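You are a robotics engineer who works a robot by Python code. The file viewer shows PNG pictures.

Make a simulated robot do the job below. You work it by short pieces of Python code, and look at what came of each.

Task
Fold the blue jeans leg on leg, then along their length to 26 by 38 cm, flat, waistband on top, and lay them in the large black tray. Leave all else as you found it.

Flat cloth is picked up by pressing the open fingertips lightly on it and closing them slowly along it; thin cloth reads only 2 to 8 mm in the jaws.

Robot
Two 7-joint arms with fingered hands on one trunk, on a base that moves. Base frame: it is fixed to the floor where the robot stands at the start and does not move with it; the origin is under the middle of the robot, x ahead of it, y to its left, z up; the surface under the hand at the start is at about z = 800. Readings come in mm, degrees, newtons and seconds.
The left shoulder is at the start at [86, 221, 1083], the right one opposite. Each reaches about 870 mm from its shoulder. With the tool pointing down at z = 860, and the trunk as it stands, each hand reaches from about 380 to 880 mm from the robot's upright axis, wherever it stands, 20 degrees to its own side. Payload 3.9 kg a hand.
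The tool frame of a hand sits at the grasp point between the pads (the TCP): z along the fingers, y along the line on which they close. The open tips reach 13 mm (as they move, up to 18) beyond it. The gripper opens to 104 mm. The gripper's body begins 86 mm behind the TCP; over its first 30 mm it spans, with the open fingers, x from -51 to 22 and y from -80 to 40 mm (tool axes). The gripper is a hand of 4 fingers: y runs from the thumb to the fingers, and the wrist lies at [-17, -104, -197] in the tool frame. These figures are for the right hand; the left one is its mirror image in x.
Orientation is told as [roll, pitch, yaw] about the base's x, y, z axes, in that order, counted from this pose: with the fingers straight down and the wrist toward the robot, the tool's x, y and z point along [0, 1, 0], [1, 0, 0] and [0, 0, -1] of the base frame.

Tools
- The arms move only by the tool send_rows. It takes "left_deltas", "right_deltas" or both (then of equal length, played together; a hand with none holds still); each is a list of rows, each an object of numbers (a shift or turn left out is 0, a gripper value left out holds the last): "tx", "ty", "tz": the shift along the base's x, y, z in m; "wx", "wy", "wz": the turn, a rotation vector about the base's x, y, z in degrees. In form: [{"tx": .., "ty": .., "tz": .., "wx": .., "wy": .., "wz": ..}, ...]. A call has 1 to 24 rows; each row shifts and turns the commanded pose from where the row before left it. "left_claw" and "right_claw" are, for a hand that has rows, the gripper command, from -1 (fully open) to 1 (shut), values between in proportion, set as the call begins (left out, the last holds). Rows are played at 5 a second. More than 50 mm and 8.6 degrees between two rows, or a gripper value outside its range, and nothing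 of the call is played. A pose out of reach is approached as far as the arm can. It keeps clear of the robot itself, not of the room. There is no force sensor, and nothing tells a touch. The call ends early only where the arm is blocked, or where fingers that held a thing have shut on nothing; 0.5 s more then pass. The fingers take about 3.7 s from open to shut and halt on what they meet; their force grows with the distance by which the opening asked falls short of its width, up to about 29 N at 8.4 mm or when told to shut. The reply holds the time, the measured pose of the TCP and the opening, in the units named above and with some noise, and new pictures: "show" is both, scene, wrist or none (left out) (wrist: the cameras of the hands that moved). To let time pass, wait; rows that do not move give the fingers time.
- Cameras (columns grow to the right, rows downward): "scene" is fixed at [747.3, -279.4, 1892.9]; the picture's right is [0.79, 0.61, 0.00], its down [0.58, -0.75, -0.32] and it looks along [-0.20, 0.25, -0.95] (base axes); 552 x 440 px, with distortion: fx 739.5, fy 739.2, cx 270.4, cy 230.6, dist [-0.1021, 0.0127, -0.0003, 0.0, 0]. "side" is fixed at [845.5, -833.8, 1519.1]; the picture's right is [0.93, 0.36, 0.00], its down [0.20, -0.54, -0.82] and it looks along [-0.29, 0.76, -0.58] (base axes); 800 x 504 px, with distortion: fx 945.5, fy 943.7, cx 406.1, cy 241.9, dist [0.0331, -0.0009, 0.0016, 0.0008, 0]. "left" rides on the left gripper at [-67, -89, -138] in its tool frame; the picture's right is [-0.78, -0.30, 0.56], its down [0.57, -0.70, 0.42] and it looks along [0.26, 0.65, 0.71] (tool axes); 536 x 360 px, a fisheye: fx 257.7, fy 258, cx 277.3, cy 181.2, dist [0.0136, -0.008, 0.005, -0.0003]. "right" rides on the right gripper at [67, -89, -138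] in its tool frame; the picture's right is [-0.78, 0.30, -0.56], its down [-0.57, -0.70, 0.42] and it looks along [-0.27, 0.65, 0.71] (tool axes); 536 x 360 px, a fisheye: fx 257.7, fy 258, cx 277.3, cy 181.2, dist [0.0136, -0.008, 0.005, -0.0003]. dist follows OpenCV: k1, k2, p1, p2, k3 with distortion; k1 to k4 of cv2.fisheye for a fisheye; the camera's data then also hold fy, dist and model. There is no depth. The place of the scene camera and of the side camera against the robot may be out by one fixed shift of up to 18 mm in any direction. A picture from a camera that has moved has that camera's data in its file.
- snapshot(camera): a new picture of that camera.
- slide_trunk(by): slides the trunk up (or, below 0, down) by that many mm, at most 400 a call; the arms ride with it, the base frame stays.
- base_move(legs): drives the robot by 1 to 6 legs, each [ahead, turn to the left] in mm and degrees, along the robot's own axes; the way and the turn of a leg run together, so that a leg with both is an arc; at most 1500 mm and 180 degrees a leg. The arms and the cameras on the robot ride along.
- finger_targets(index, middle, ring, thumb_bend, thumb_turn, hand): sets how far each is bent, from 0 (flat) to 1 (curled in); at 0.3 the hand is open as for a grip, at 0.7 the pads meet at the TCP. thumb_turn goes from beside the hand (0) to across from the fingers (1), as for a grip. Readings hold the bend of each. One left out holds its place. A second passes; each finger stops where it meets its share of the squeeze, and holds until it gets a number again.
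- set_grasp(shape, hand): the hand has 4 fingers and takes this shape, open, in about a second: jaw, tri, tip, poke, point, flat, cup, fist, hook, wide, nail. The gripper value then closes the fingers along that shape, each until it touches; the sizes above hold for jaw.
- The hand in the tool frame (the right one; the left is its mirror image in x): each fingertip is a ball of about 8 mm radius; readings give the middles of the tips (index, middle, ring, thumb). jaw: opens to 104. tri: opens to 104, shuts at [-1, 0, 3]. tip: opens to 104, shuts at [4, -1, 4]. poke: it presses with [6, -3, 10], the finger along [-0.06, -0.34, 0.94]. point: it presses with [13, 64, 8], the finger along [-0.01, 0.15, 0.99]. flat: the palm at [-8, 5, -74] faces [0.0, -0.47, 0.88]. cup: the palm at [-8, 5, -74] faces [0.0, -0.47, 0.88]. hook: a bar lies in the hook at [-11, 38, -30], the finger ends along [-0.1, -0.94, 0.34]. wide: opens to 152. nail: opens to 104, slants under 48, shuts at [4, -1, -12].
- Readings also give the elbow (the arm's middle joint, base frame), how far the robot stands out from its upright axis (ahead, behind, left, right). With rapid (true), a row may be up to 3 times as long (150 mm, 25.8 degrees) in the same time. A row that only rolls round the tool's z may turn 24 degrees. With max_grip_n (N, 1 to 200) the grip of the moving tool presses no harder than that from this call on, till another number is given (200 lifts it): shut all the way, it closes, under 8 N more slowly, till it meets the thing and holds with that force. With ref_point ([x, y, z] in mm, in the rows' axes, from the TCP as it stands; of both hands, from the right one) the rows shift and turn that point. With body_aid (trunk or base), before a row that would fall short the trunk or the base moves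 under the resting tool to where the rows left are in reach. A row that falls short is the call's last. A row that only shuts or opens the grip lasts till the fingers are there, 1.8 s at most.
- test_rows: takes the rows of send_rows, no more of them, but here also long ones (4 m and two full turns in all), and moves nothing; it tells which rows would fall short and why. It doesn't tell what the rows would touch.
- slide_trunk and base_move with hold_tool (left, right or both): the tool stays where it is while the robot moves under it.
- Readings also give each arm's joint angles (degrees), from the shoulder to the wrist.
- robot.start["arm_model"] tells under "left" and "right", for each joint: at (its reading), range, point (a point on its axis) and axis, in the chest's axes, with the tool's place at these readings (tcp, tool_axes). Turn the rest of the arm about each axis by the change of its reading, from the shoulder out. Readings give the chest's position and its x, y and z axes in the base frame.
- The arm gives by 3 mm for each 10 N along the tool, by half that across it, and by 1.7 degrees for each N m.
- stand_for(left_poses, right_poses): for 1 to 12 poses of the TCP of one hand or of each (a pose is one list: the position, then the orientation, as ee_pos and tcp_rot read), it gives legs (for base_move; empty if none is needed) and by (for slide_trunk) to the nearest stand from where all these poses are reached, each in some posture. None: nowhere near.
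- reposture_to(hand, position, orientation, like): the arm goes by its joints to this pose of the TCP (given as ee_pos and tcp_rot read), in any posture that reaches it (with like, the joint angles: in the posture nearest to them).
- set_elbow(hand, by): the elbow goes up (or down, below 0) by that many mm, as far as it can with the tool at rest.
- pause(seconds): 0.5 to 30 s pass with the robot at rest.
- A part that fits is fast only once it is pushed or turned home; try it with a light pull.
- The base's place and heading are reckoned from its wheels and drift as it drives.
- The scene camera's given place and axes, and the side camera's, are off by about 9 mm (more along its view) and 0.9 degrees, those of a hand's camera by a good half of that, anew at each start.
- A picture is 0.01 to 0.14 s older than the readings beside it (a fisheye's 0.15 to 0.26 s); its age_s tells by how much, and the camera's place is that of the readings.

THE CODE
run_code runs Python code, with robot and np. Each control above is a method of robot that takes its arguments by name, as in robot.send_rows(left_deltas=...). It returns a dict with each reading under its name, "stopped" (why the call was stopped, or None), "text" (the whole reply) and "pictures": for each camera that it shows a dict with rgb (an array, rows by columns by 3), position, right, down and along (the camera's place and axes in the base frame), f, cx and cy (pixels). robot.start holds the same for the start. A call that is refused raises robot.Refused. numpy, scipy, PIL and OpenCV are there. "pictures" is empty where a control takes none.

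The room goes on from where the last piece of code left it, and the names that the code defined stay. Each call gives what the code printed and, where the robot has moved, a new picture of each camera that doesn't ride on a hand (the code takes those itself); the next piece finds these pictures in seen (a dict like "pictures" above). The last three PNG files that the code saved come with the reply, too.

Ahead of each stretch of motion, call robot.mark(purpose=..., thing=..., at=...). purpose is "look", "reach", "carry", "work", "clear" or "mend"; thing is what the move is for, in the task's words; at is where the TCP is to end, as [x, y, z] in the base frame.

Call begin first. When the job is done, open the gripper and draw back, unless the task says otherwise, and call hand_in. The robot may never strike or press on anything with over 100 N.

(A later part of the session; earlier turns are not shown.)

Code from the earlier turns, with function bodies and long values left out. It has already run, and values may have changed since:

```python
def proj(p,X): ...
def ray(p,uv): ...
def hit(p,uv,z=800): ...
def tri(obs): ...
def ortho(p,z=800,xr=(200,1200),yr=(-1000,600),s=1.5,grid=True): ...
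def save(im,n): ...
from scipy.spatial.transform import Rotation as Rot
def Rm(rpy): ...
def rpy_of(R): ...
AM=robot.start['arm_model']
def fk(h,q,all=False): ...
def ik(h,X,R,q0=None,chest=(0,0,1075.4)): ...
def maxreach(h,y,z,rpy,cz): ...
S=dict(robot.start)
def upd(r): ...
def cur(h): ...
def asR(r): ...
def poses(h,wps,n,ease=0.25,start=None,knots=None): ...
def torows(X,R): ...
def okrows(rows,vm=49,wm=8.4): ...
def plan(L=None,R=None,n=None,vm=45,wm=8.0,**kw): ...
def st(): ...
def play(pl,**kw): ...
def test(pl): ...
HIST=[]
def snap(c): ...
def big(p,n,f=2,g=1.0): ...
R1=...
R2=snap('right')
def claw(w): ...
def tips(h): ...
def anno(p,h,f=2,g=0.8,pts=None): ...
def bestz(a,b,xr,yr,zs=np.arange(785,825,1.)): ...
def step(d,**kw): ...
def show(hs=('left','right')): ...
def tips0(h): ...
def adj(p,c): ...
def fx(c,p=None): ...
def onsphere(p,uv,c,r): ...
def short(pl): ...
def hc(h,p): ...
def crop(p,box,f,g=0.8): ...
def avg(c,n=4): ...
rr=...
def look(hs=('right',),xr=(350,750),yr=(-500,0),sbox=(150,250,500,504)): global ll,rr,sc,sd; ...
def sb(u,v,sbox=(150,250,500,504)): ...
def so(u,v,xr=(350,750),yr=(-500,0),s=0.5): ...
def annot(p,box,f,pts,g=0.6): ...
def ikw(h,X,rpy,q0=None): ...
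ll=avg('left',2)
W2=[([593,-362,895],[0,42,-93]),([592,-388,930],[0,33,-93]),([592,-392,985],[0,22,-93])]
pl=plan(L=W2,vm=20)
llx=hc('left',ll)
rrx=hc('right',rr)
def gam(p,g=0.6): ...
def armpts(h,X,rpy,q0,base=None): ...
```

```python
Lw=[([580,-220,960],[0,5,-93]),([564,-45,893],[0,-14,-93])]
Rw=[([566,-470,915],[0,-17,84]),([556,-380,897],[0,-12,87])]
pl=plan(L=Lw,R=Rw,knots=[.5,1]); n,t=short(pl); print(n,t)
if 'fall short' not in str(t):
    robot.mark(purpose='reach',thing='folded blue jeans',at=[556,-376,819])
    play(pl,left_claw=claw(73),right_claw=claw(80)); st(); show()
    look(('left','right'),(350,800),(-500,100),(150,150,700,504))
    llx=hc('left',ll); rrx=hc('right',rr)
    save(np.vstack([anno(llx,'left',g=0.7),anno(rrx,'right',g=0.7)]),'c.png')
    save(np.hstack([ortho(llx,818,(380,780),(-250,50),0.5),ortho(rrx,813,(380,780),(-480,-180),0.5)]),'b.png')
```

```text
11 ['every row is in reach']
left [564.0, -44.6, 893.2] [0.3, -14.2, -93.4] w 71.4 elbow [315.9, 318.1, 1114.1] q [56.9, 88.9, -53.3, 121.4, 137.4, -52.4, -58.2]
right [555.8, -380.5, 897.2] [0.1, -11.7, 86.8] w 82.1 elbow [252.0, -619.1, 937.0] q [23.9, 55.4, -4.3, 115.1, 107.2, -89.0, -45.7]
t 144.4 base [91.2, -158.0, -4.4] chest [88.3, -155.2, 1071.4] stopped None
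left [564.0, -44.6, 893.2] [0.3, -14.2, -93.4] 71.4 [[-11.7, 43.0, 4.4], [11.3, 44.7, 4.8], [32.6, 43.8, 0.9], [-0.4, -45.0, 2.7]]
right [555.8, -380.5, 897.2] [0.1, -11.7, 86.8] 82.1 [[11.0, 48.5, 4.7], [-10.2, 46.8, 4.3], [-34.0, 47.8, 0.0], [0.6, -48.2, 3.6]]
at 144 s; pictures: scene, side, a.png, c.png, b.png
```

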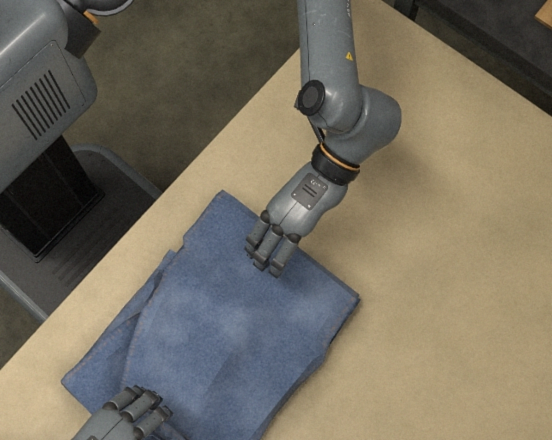

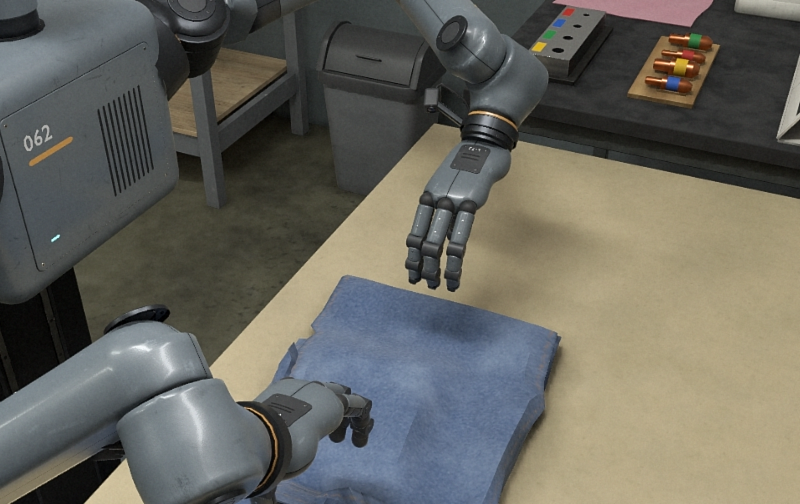

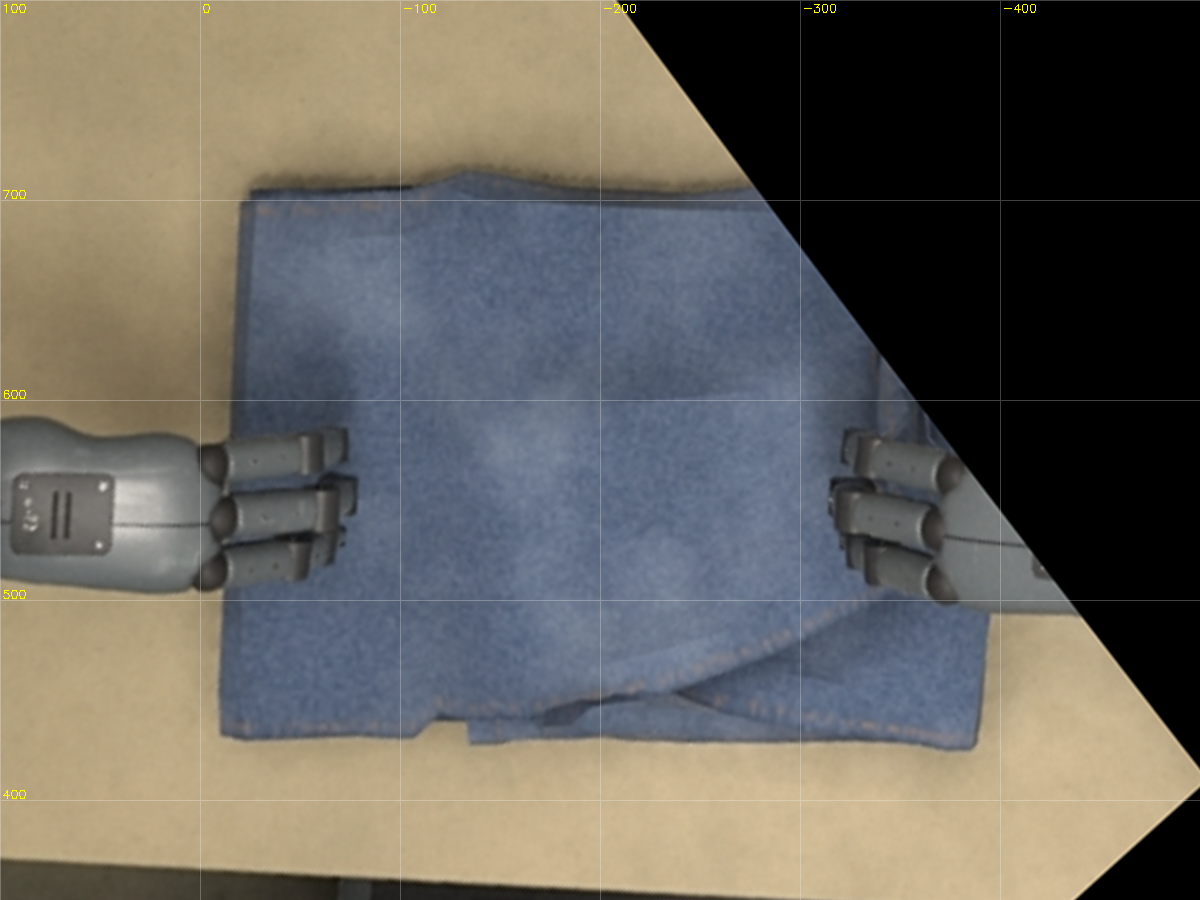

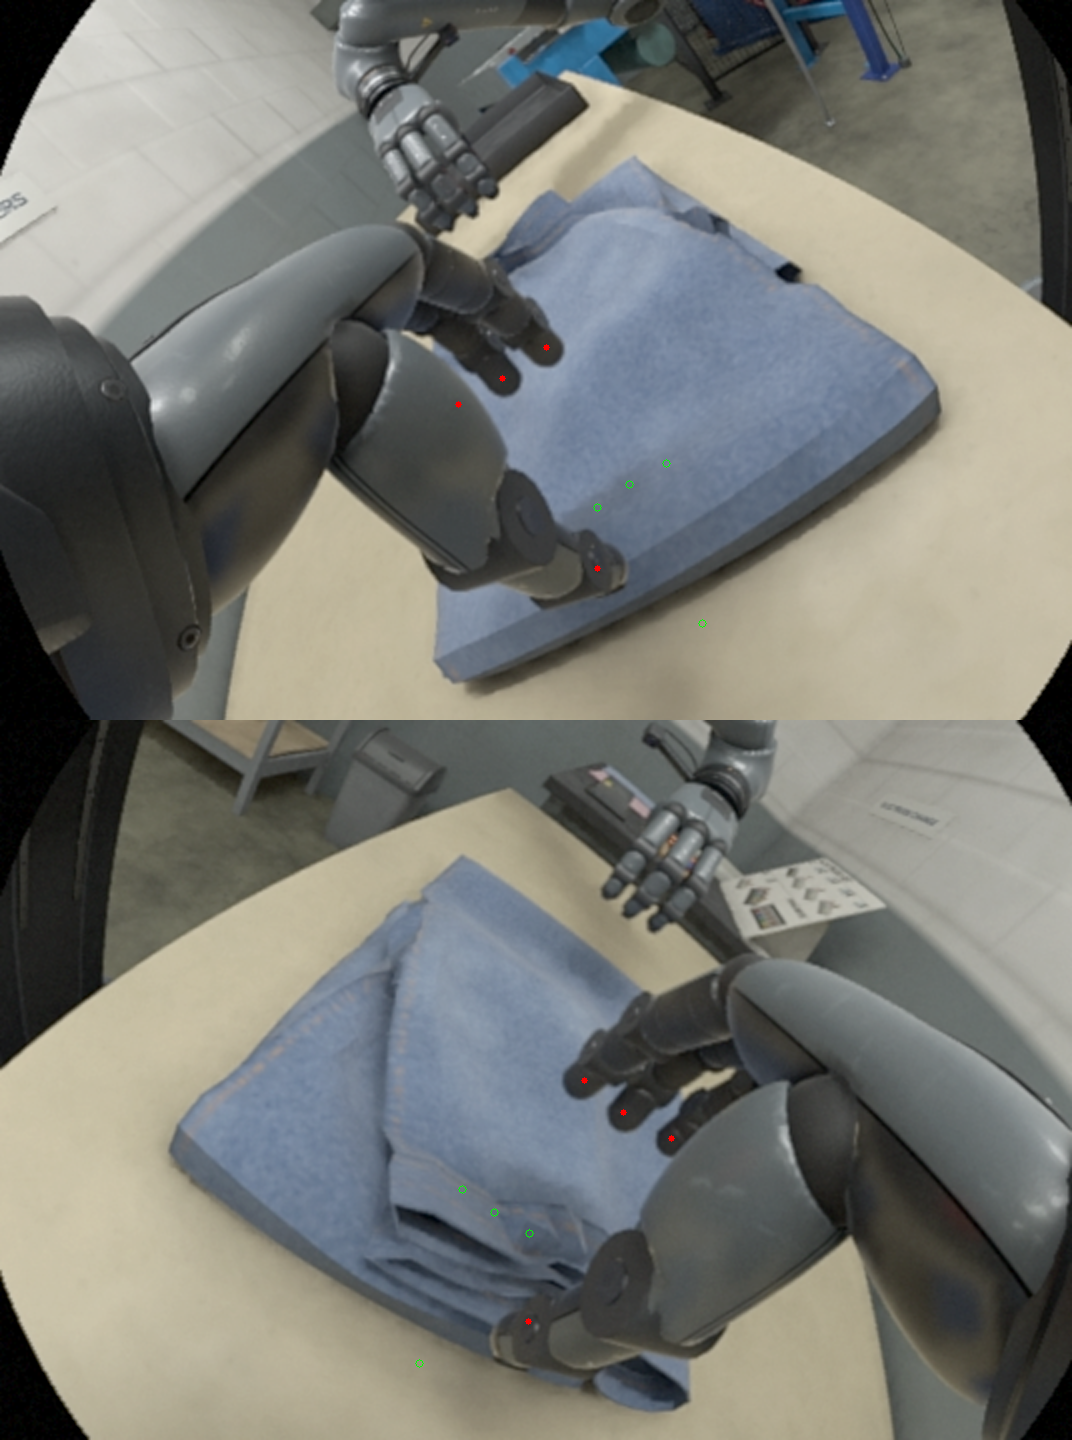

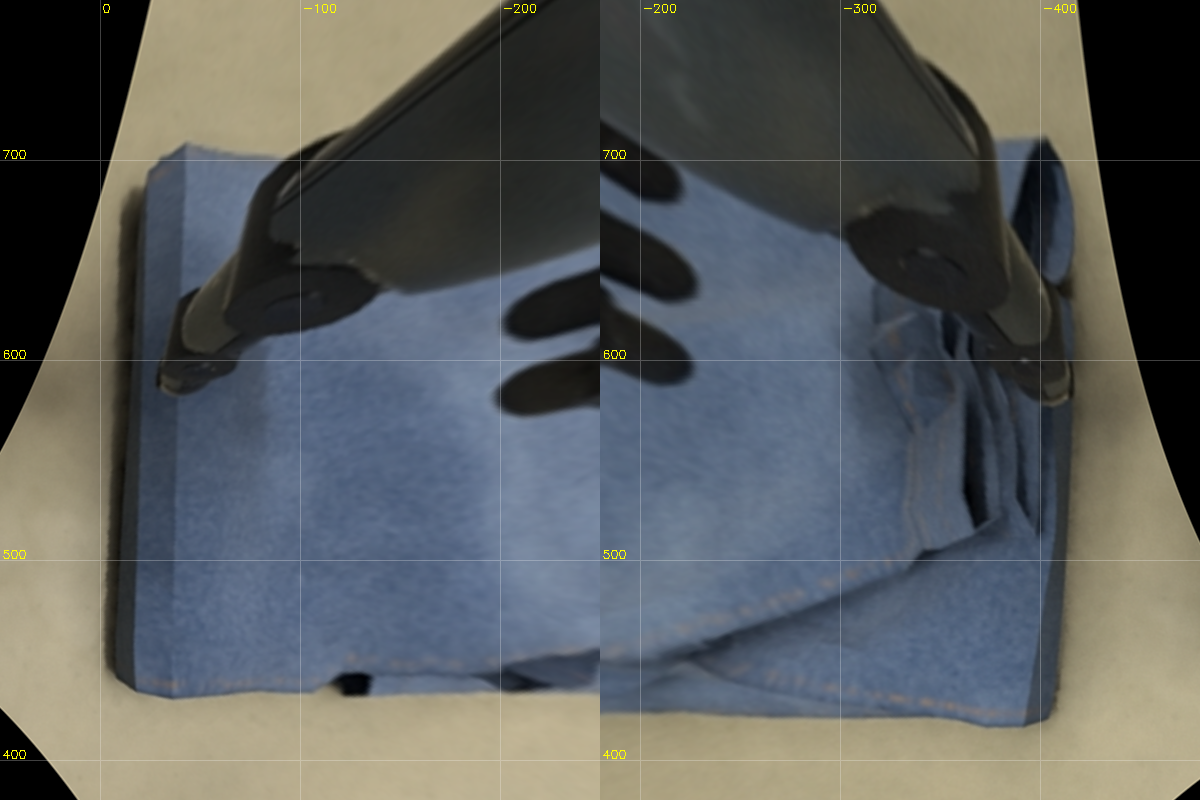

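```python
print('motor',tri([(llx,(327.5,21.5)),(R1,(399,285)),(R2,(406,323))]))
for n,uv in dict(dark=(356,52),pole=(415,61),blue=(440,38),blue2=(452,32)).items(): print(n,hit(llx,uv,0))
for y in (-1400,-1500):
  for n,uv in dict(end=(250,35),rail_top=(258,20),rail2=(243,33),b=(310,40)).items():
    d=ray(llx,uv); print(y,n,llx['position']+d*(y-llx['position'][1])/d[1])
save(crop(ll,(190,0,480,90),4.5,0.7),'a.png')
print('near corners',tri([(llx,(317,78.5)),(rrx,(86,214))]),tri([(llx,(469,200)),(rrx,(232,68))]))
```

```text
motor (array([  -29.8, -1477.6,   667.1]), [16.443795074672277, 14.702797518631936, 2.604090725853772])
dark [ -420.6 -2466.4     0. ]
pole [ -506.9 -1577.5    -0. ]
blue [ -877.9 -1622.6     0. ]
blue2 [-1002.6 -1581.2     0. ]
-1400 end [  414.1 -1400.    890.1]
-1400 rail_top [  326.  -1400.    927.4]
-1400 rail2 [  435.4 -1400.    924.1]
-1400 b [  166.2 -1400.    652.3]
-1500 end [  407.9 -1500.    882.6]
-1500 rail_top [  313.9 -1500.    922.5]
-1500 rail2 [  430.6 -1500.    919. ]
-1500 b [  143.2 -1500.    628.8]
near corners (array([ 426.1, -404. ,  816.7]), [3.2929083191932613, 3.292908319193347]) (array([434.5, -12.6, 818. ]), [3.900225617950923, 3.900225617950844])
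at 144 s; pictures: a.png
```

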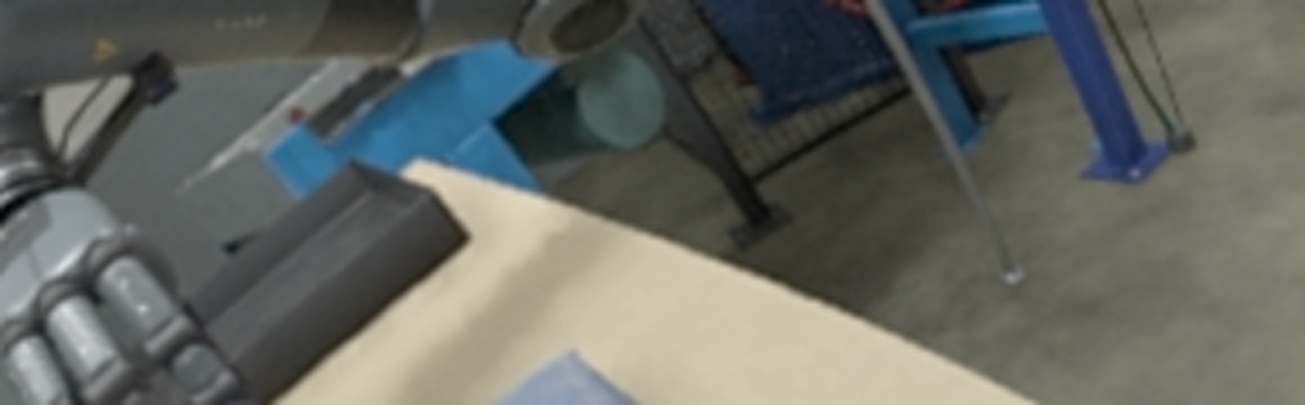

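```python
pl=plan(L=[([563,-44,835],[0,-9,-93]),([563,-44,818],[0,-8,-93])],R=[([556,-379,840],[0,-10.5,87]),([556,-379,823],[0,-10,87])],n=6)
for h in pl: pl[h]+=[dict(tz=-0.003),dict(tz=-0.002)]
play(pl); show(); print(tips('left'),tips('right'))
look(('left','right'),(350,800),(-500,100),(150,150,700,504))
```

```text
left [563.6, -44.0, 816.3] [-0.2, -8.1, -92.9] 71.4 [[-11.7, 43.0, 4.4], [10.7, 45.2, 4.4], [32.6, 43.8, 0.9], [-0.4, -45.0, 2.7]]
right [555.9, -378.2, 819.7] [-0.3, -10.4, 86.9] 80.2 [[10.5, 48.4, 3.2], [-11.4, 47.3, 4.4], [-34.0, 47.8, 0.0], [-0.6, -49.0, 2.9]]
[[549.7 -86.5 818. ]
 [572.  -89.9 818.3]
 [594.  -89.1 821.5]
 [565.4   0.1 807.3]] [[ 548.  -329.5  825.2]
 [ 569.9 -331.6  824. ]
 [ 592.4 -333.1  828.5]
 [ 553.9 -425.8  808. ]]
at 146 s; pictures: scene, side, a.png, b.png, c.png
```

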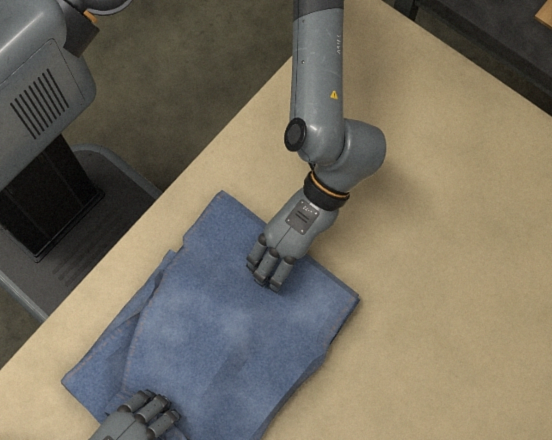

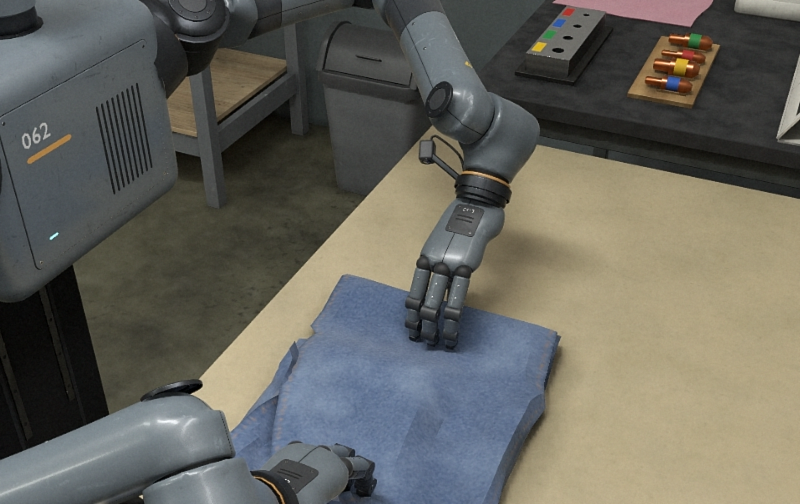

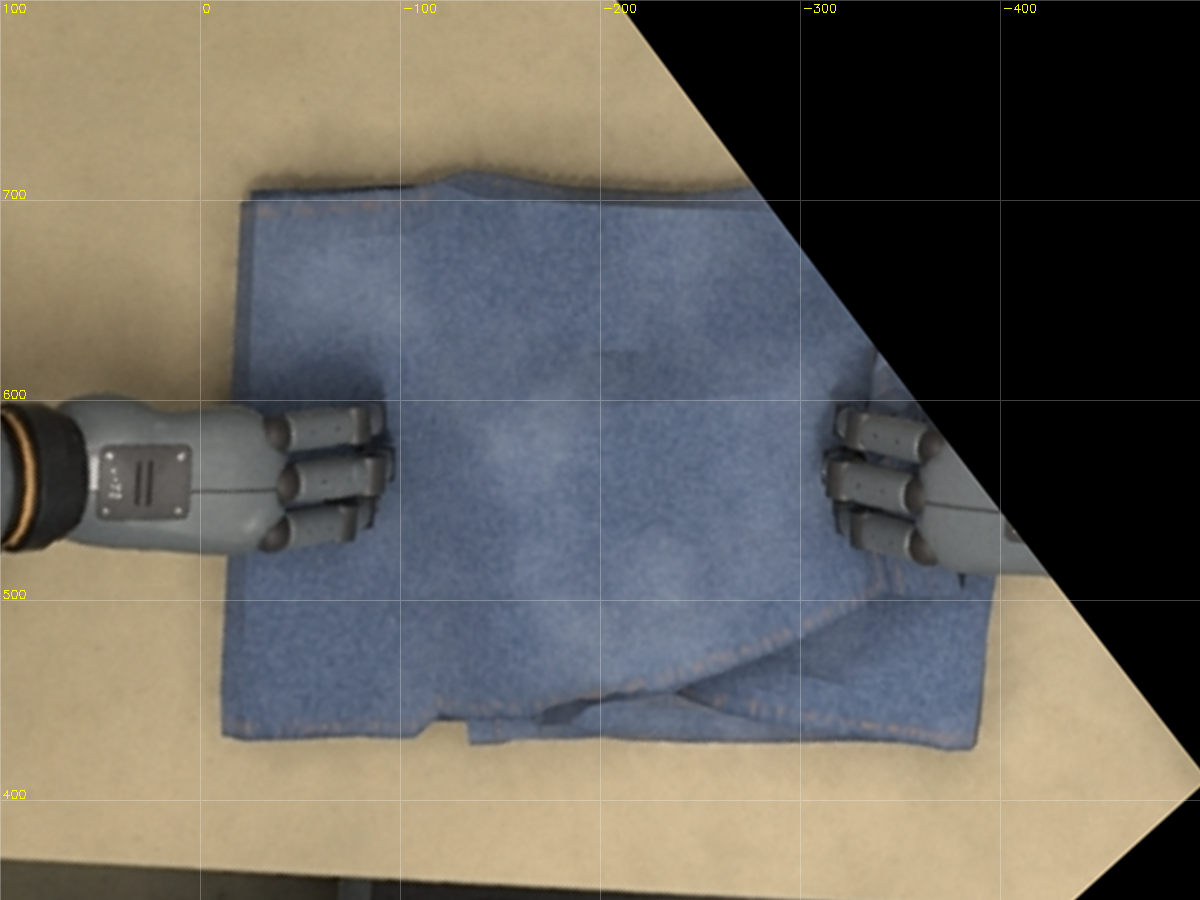

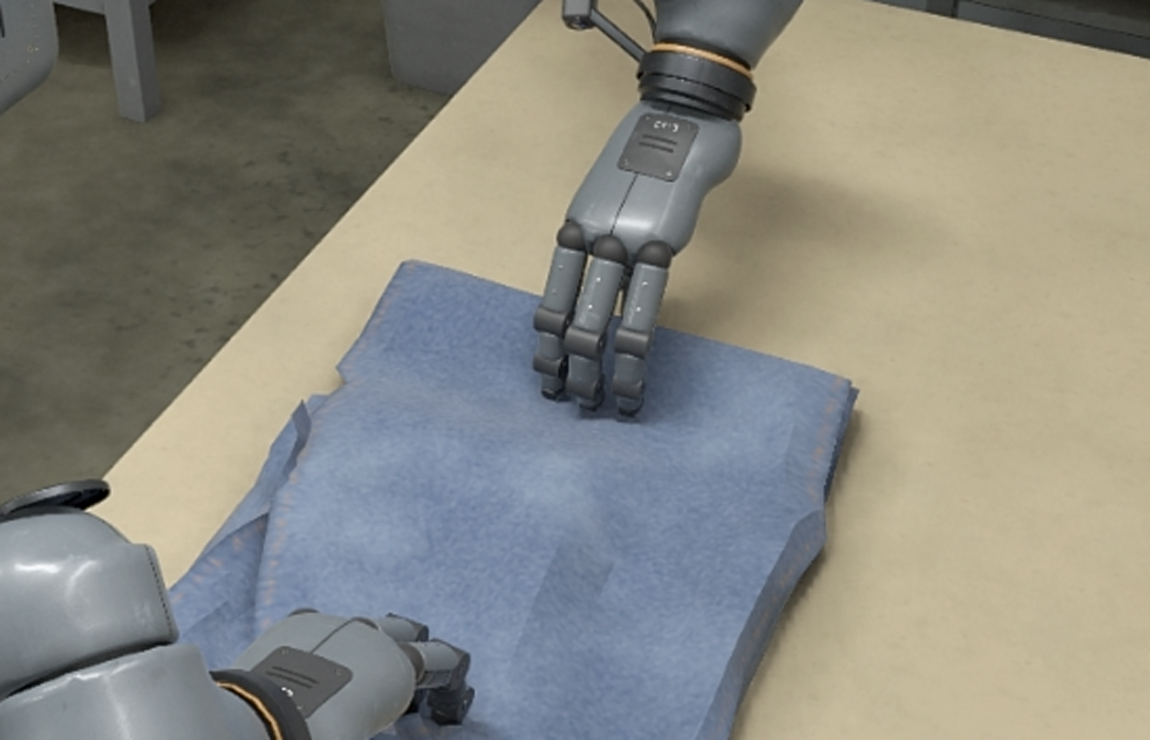

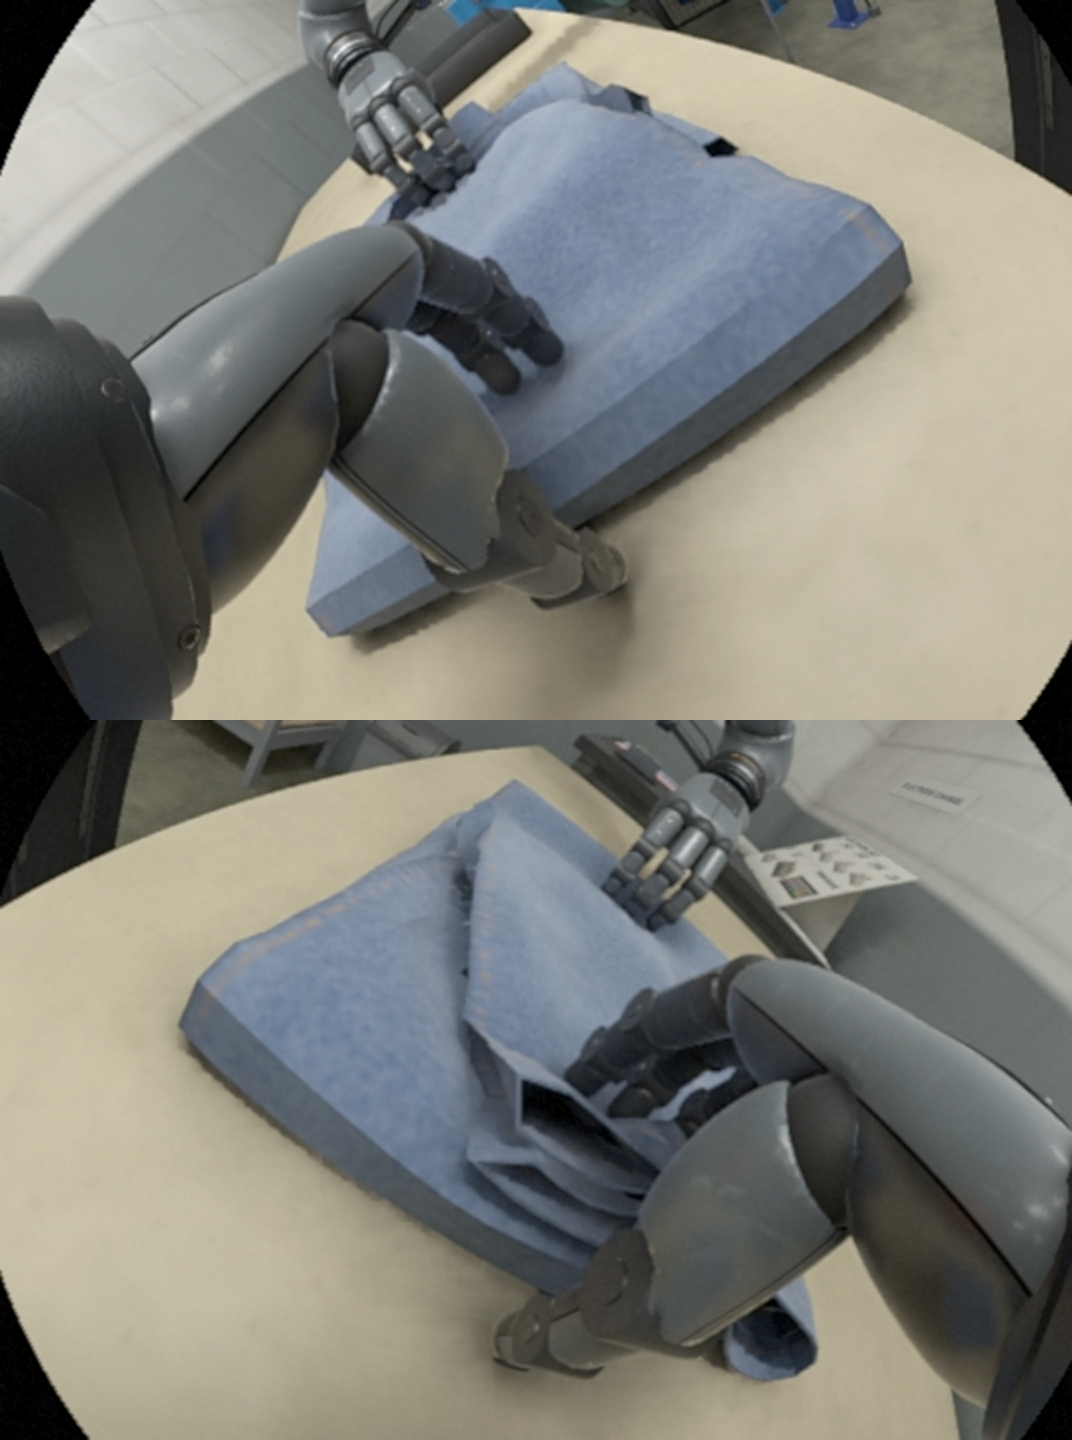

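```python
def scoop(h,yaw,th0,h0,dz0,dz1,hend,lift,n=15,cap=32):
    X=[];Rr=[]
    fwd=np.array([np.cos(np.radians(yaw)),np.sin(np.radians(yaw)),0])
    for i in range(n+1):
        t=0 if i==0 else 0.2*i+0.08
        hh=max(h0-14*t,hend); s=(h0-hh)/(h0-hend); dz=dz0+(dz1-dz0)*s
        th=th0 if i==0 else min(np.degrees(np.arcsin(min(1,(dz+1.5)/(2*hh)))),cap)
        a=np.radians(th)
        along=-(hh*np.cos(a)+4*np.sin(a))-0.25*(h0-hh)
        z=hh*np.sin(a)+2.7*np.cos(a)+(lift if i else 0)
        X.append(fwd*along+[0,0,z]); Rr.append(Rm([0,-th,yaw]))
    return torows(np.array(X),Rot.from_matrix(Rr))
pl=dict(left_deltas=scoop('left',-93,8,44.5,11,13,11,1.2),right_deltas=scoop('right',87,10.2,48,16,17,13,0))
for h in pl: print(np.array([[r['ty']*1000,r['tz']*1000,r['wx']] for r in pl[h]]).T)
n,t=short(pl); print(t)
if 'fall short' not in str(t):
    play(pl,left_claw=1,right_claw=1); st(); show(); print(tips('left'),tips('right'))
    look(('left','right'),(350,800),(-500,100),(150,150,700,504))
```

```text
[[-2.9 -2.1 -2.1 -2.1 -2.1 -2.1 -2.1 -2.1 -2.1 -2.1 -2.  -0.9  0.   0.
   0. ]
 [ 1.4  0.1  0.1  0.1  0.1  0.1  0.1  0.   0.  -0.  -0.6 -0.8  0.   0.
   0. ]
 [-1.  -0.8 -0.9 -1.1 -1.3 -1.6 -2.  -2.6 -3.4 -4.8 -4.4  0.   0.   0.
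   0. ]]
[[ 3.   2.1  2.1  2.1  2.1  2.1  2.1  2.1  2.2  2.2  2.   1.7  0.2  0.
   0. ]
 [ 0.3  0.   0.   0.   0.   0.   0.  -0.  -0.  -0.  -0.7 -1.5 -0.1  0.
   0. ]
 [ 1.3  0.8  1.   1.1  1.3  1.6  1.9  2.4  3.1  4.1  3.   0.   0.   0.
   0. ]]
['every row is in reach']
left [561.9, -67.5, 818.3] [0.2, -32.1, -93.0] w 2.9 elbow [316.0, 315.9, 1033.0] q [35.3, 77.4, -44.5, 111.7, 147.3, -49.1, -81.0]
right [556.8, -351.2, 822.2] [-0.5, -32.3, 87.6] w 12.0 elbow [219.0, -585.1, 877.9] q [13.1, 44.2, -3.5, 106.4, 112.8, -82.3, -64.1]
t 149.9 base [91.2, -158.0, -4.3] chest [86.3, -154.7, 1072.7] stopped None
left [561.9, -67.5, 818.3] [0.2, -32.1, -93.0] 2.9 [[-6.8, 7.1, 4.9], [10.8, 8.3, 5.2], [30.1, 2.1, 0.5], [-0.5, -15.7, 2.9]]
right [556.8, -351.2, 822.2] [-0.5, -32.3, 87.6] 12.0 [[8.4, 9.7, 4.1], [-10.6, 12.9, 4.0], [-29.6, 8.2, 1.1], [-0.1, -18.0, 0.7]]
[[554.7 -75.8 817.9]
 [572.2 -77.8 818.3]
 [591.9 -71.1 819.1]
 [562.  -55.7 807.5]] [[ 548.9 -340.4  823.9]
 [ 568.  -338.7  825.8]
 [ 586.7 -345.1  825.9]
 [ 556.3 -366.   812. ]]
at 152 s; pictures: scene, side, a.png, b.png, c.png
```

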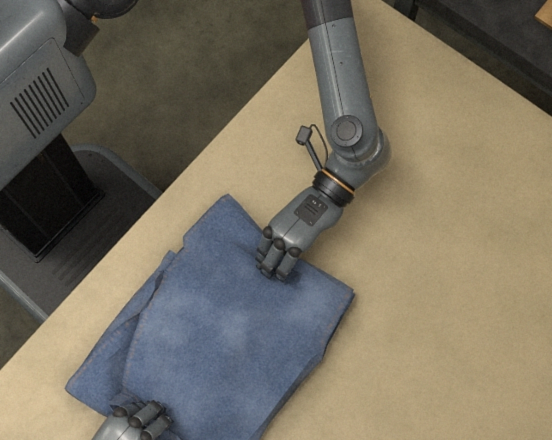

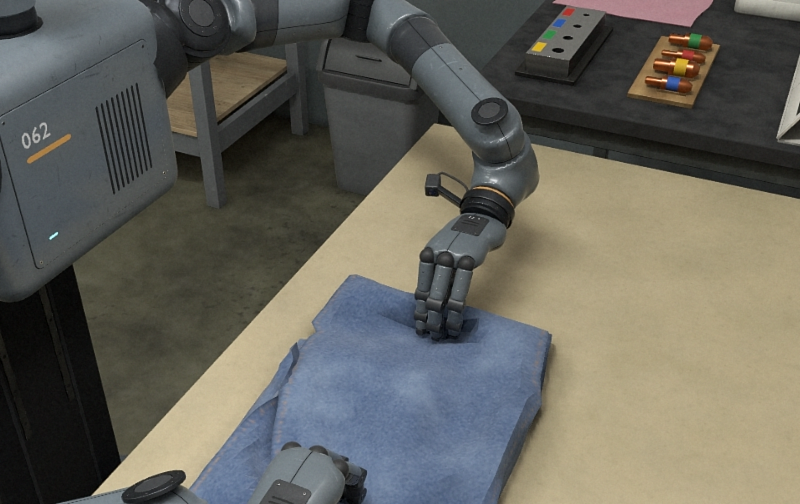

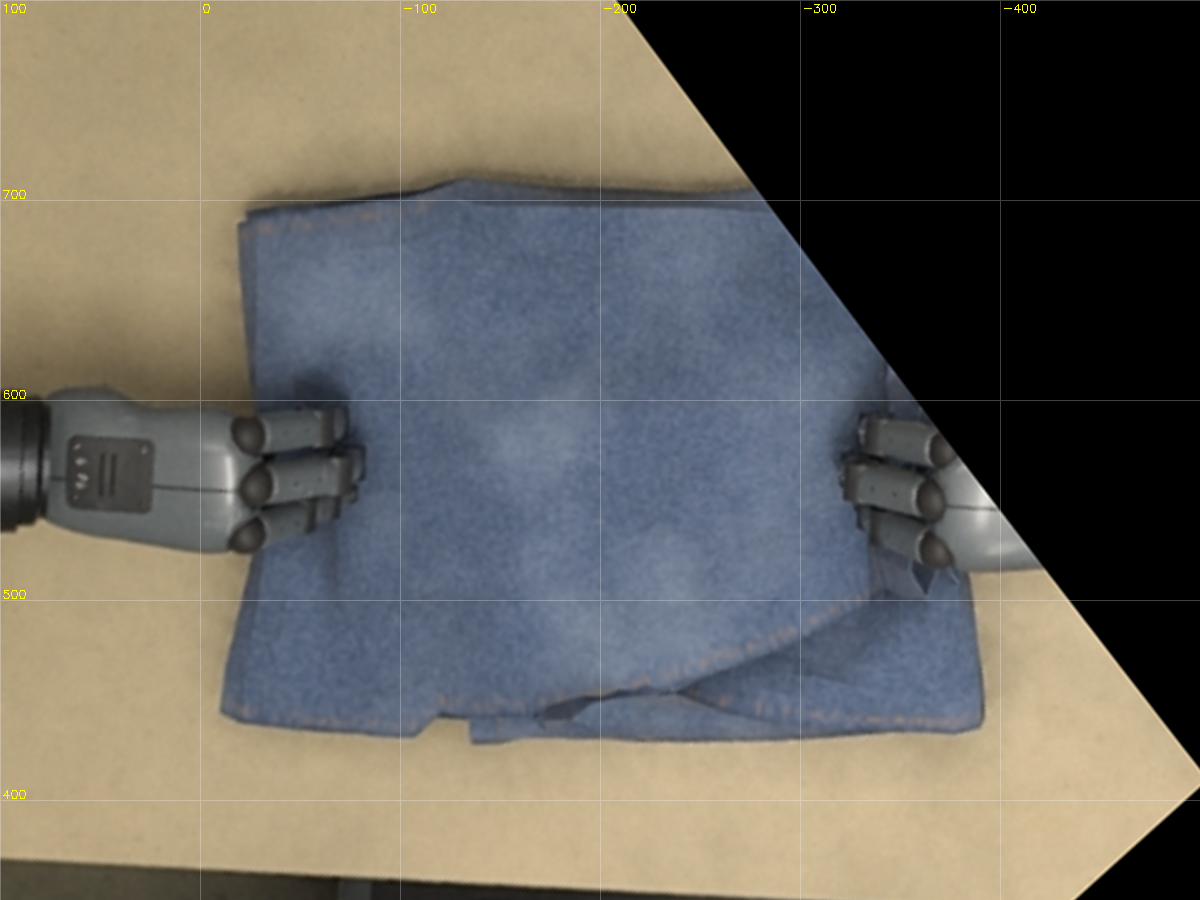

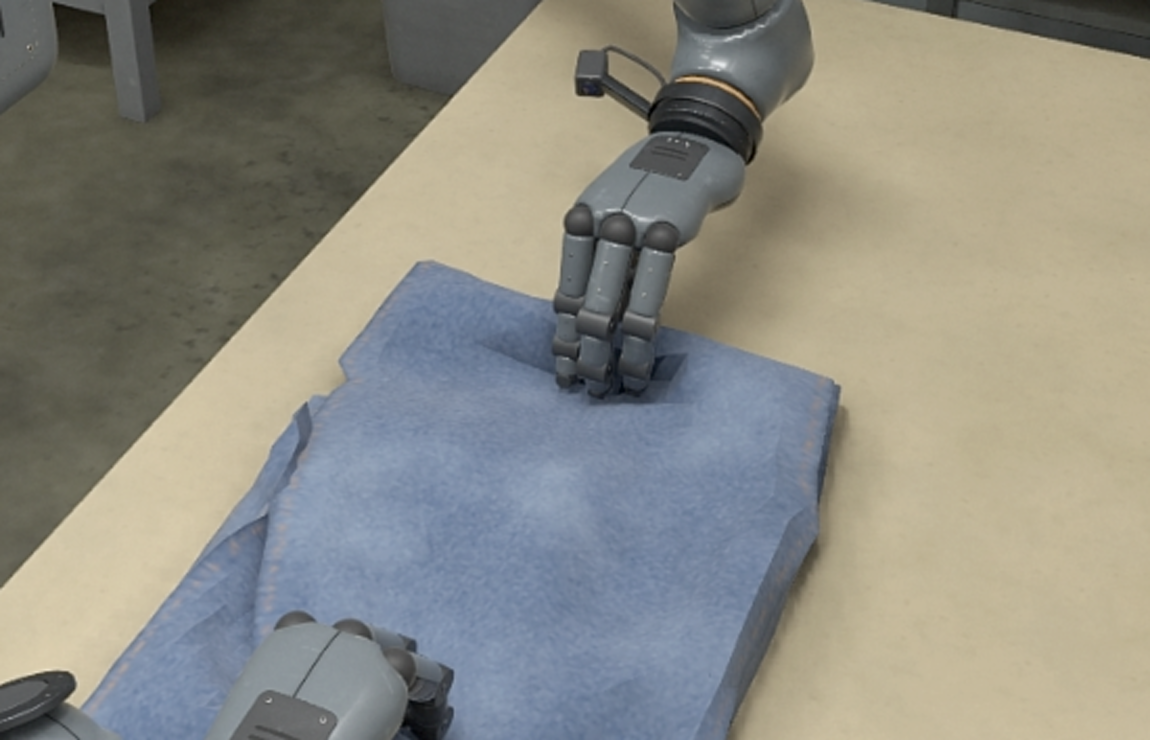

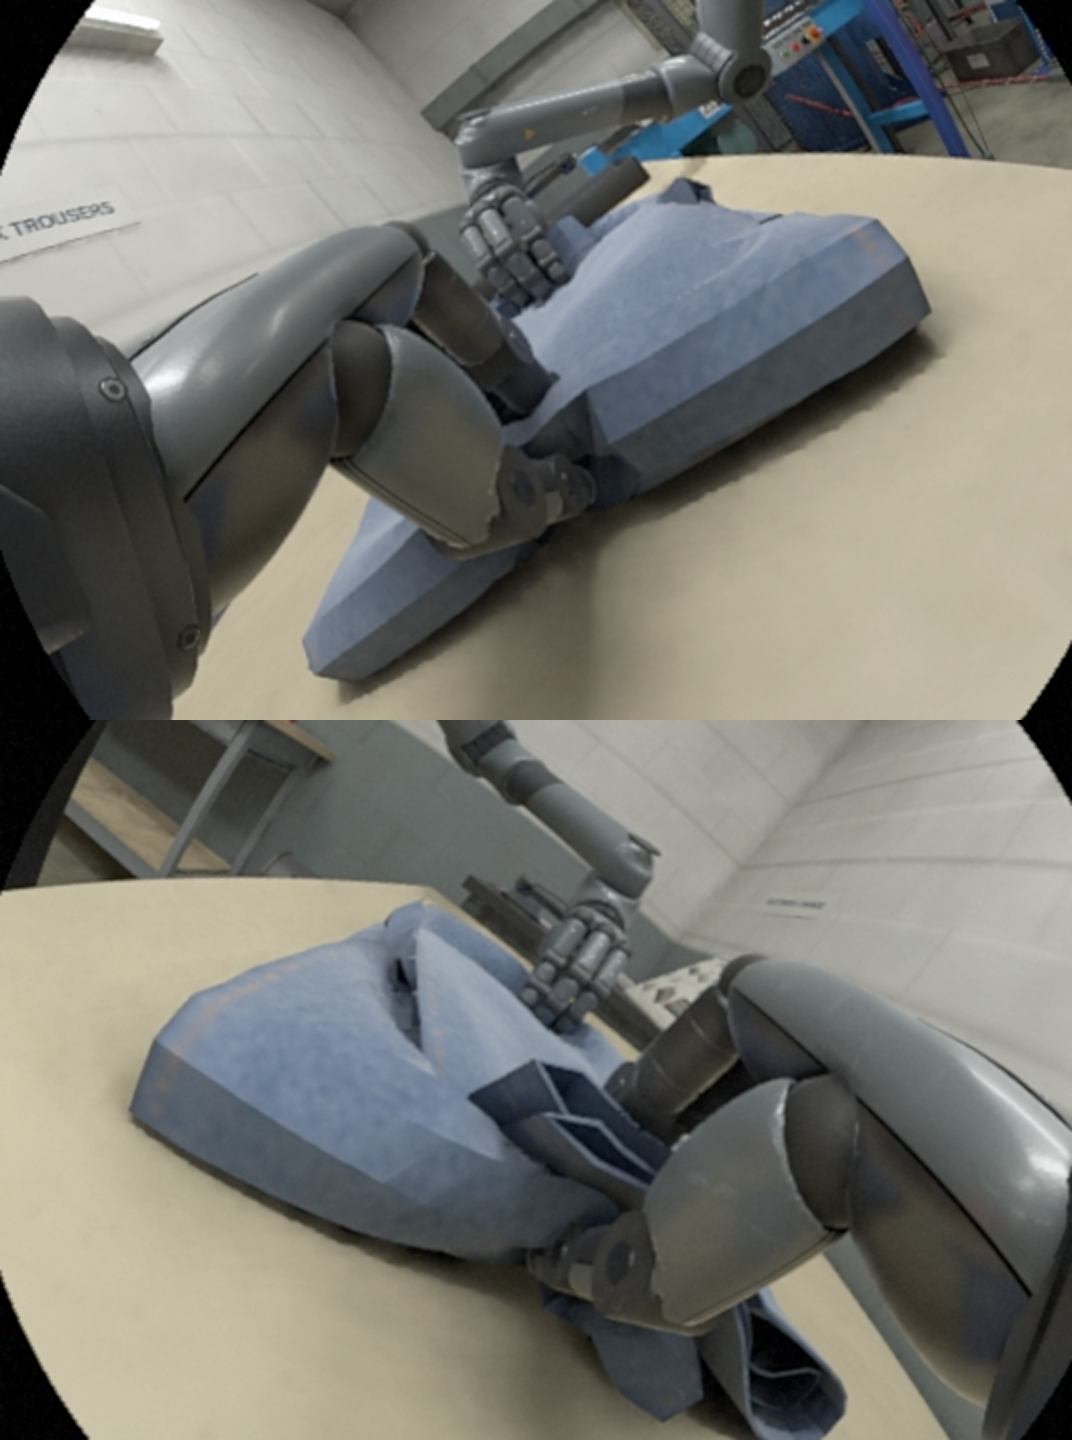

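```python
robot.mark(purpose='carry',thing='folded blue jeans to the large black tray',at=[535,-1140,850])
pl=plan(L=[([562,-72,850],[0,-28,-93]),([561,-83,925],[0,-18,-93])],R=[([557,-347,852],[0,-28,87]),([557,-336,925],[0,-18,87])],vm=20)
n,t=short(pl); print(n,t)
if 'fall short' not in str(t):
    play(pl); st(); show()
    look(('left','right'),(350,800),(-500,100),(150,150,700,504))
```

```text
7 ['every row is in reach']
left [561.5, -84.6, 920.4] [-0.4, -18.2, -92.8] w 0.0 elbow [330.1, 313.1, 1101.1] q [54.5, 84.4, -46.8, 122.6, 135.4, -50.9, -51.5]
right [557.9, -336.9, 917.5] [0.4, -17.6, 86.3] w 0.0 elbow [262.8, -609.0, 931.0] q [25.5, 52.5, -5.4, 117.1, 108.4, -84.5, -41.8]
t 154.2 base [91.2, -158.0, -4.4] chest [88.9, -155.3, 1073.3] stopped None
left [561.5, -84.6, 920.4] [-0.4, -18.2, -92.8] 0.0 [[-6.8, 4.1, 4.6], [11.7, 4.9, 5.6], [28.9, 0.1, -0.2], [1.7, -17.0, 3.2]]
right [557.9, -336.9, 917.5] [0.4, -17.6, 86.3] 0.0 [[7.0, 4.7, 5.0], [-10.5, 6.0, 5.7], [-29.9, 3.9, 0.1], [-2.0, -21.1, 2.7]]
at 155 s; pictures: scene, side, a.png, b.png, c.png
```

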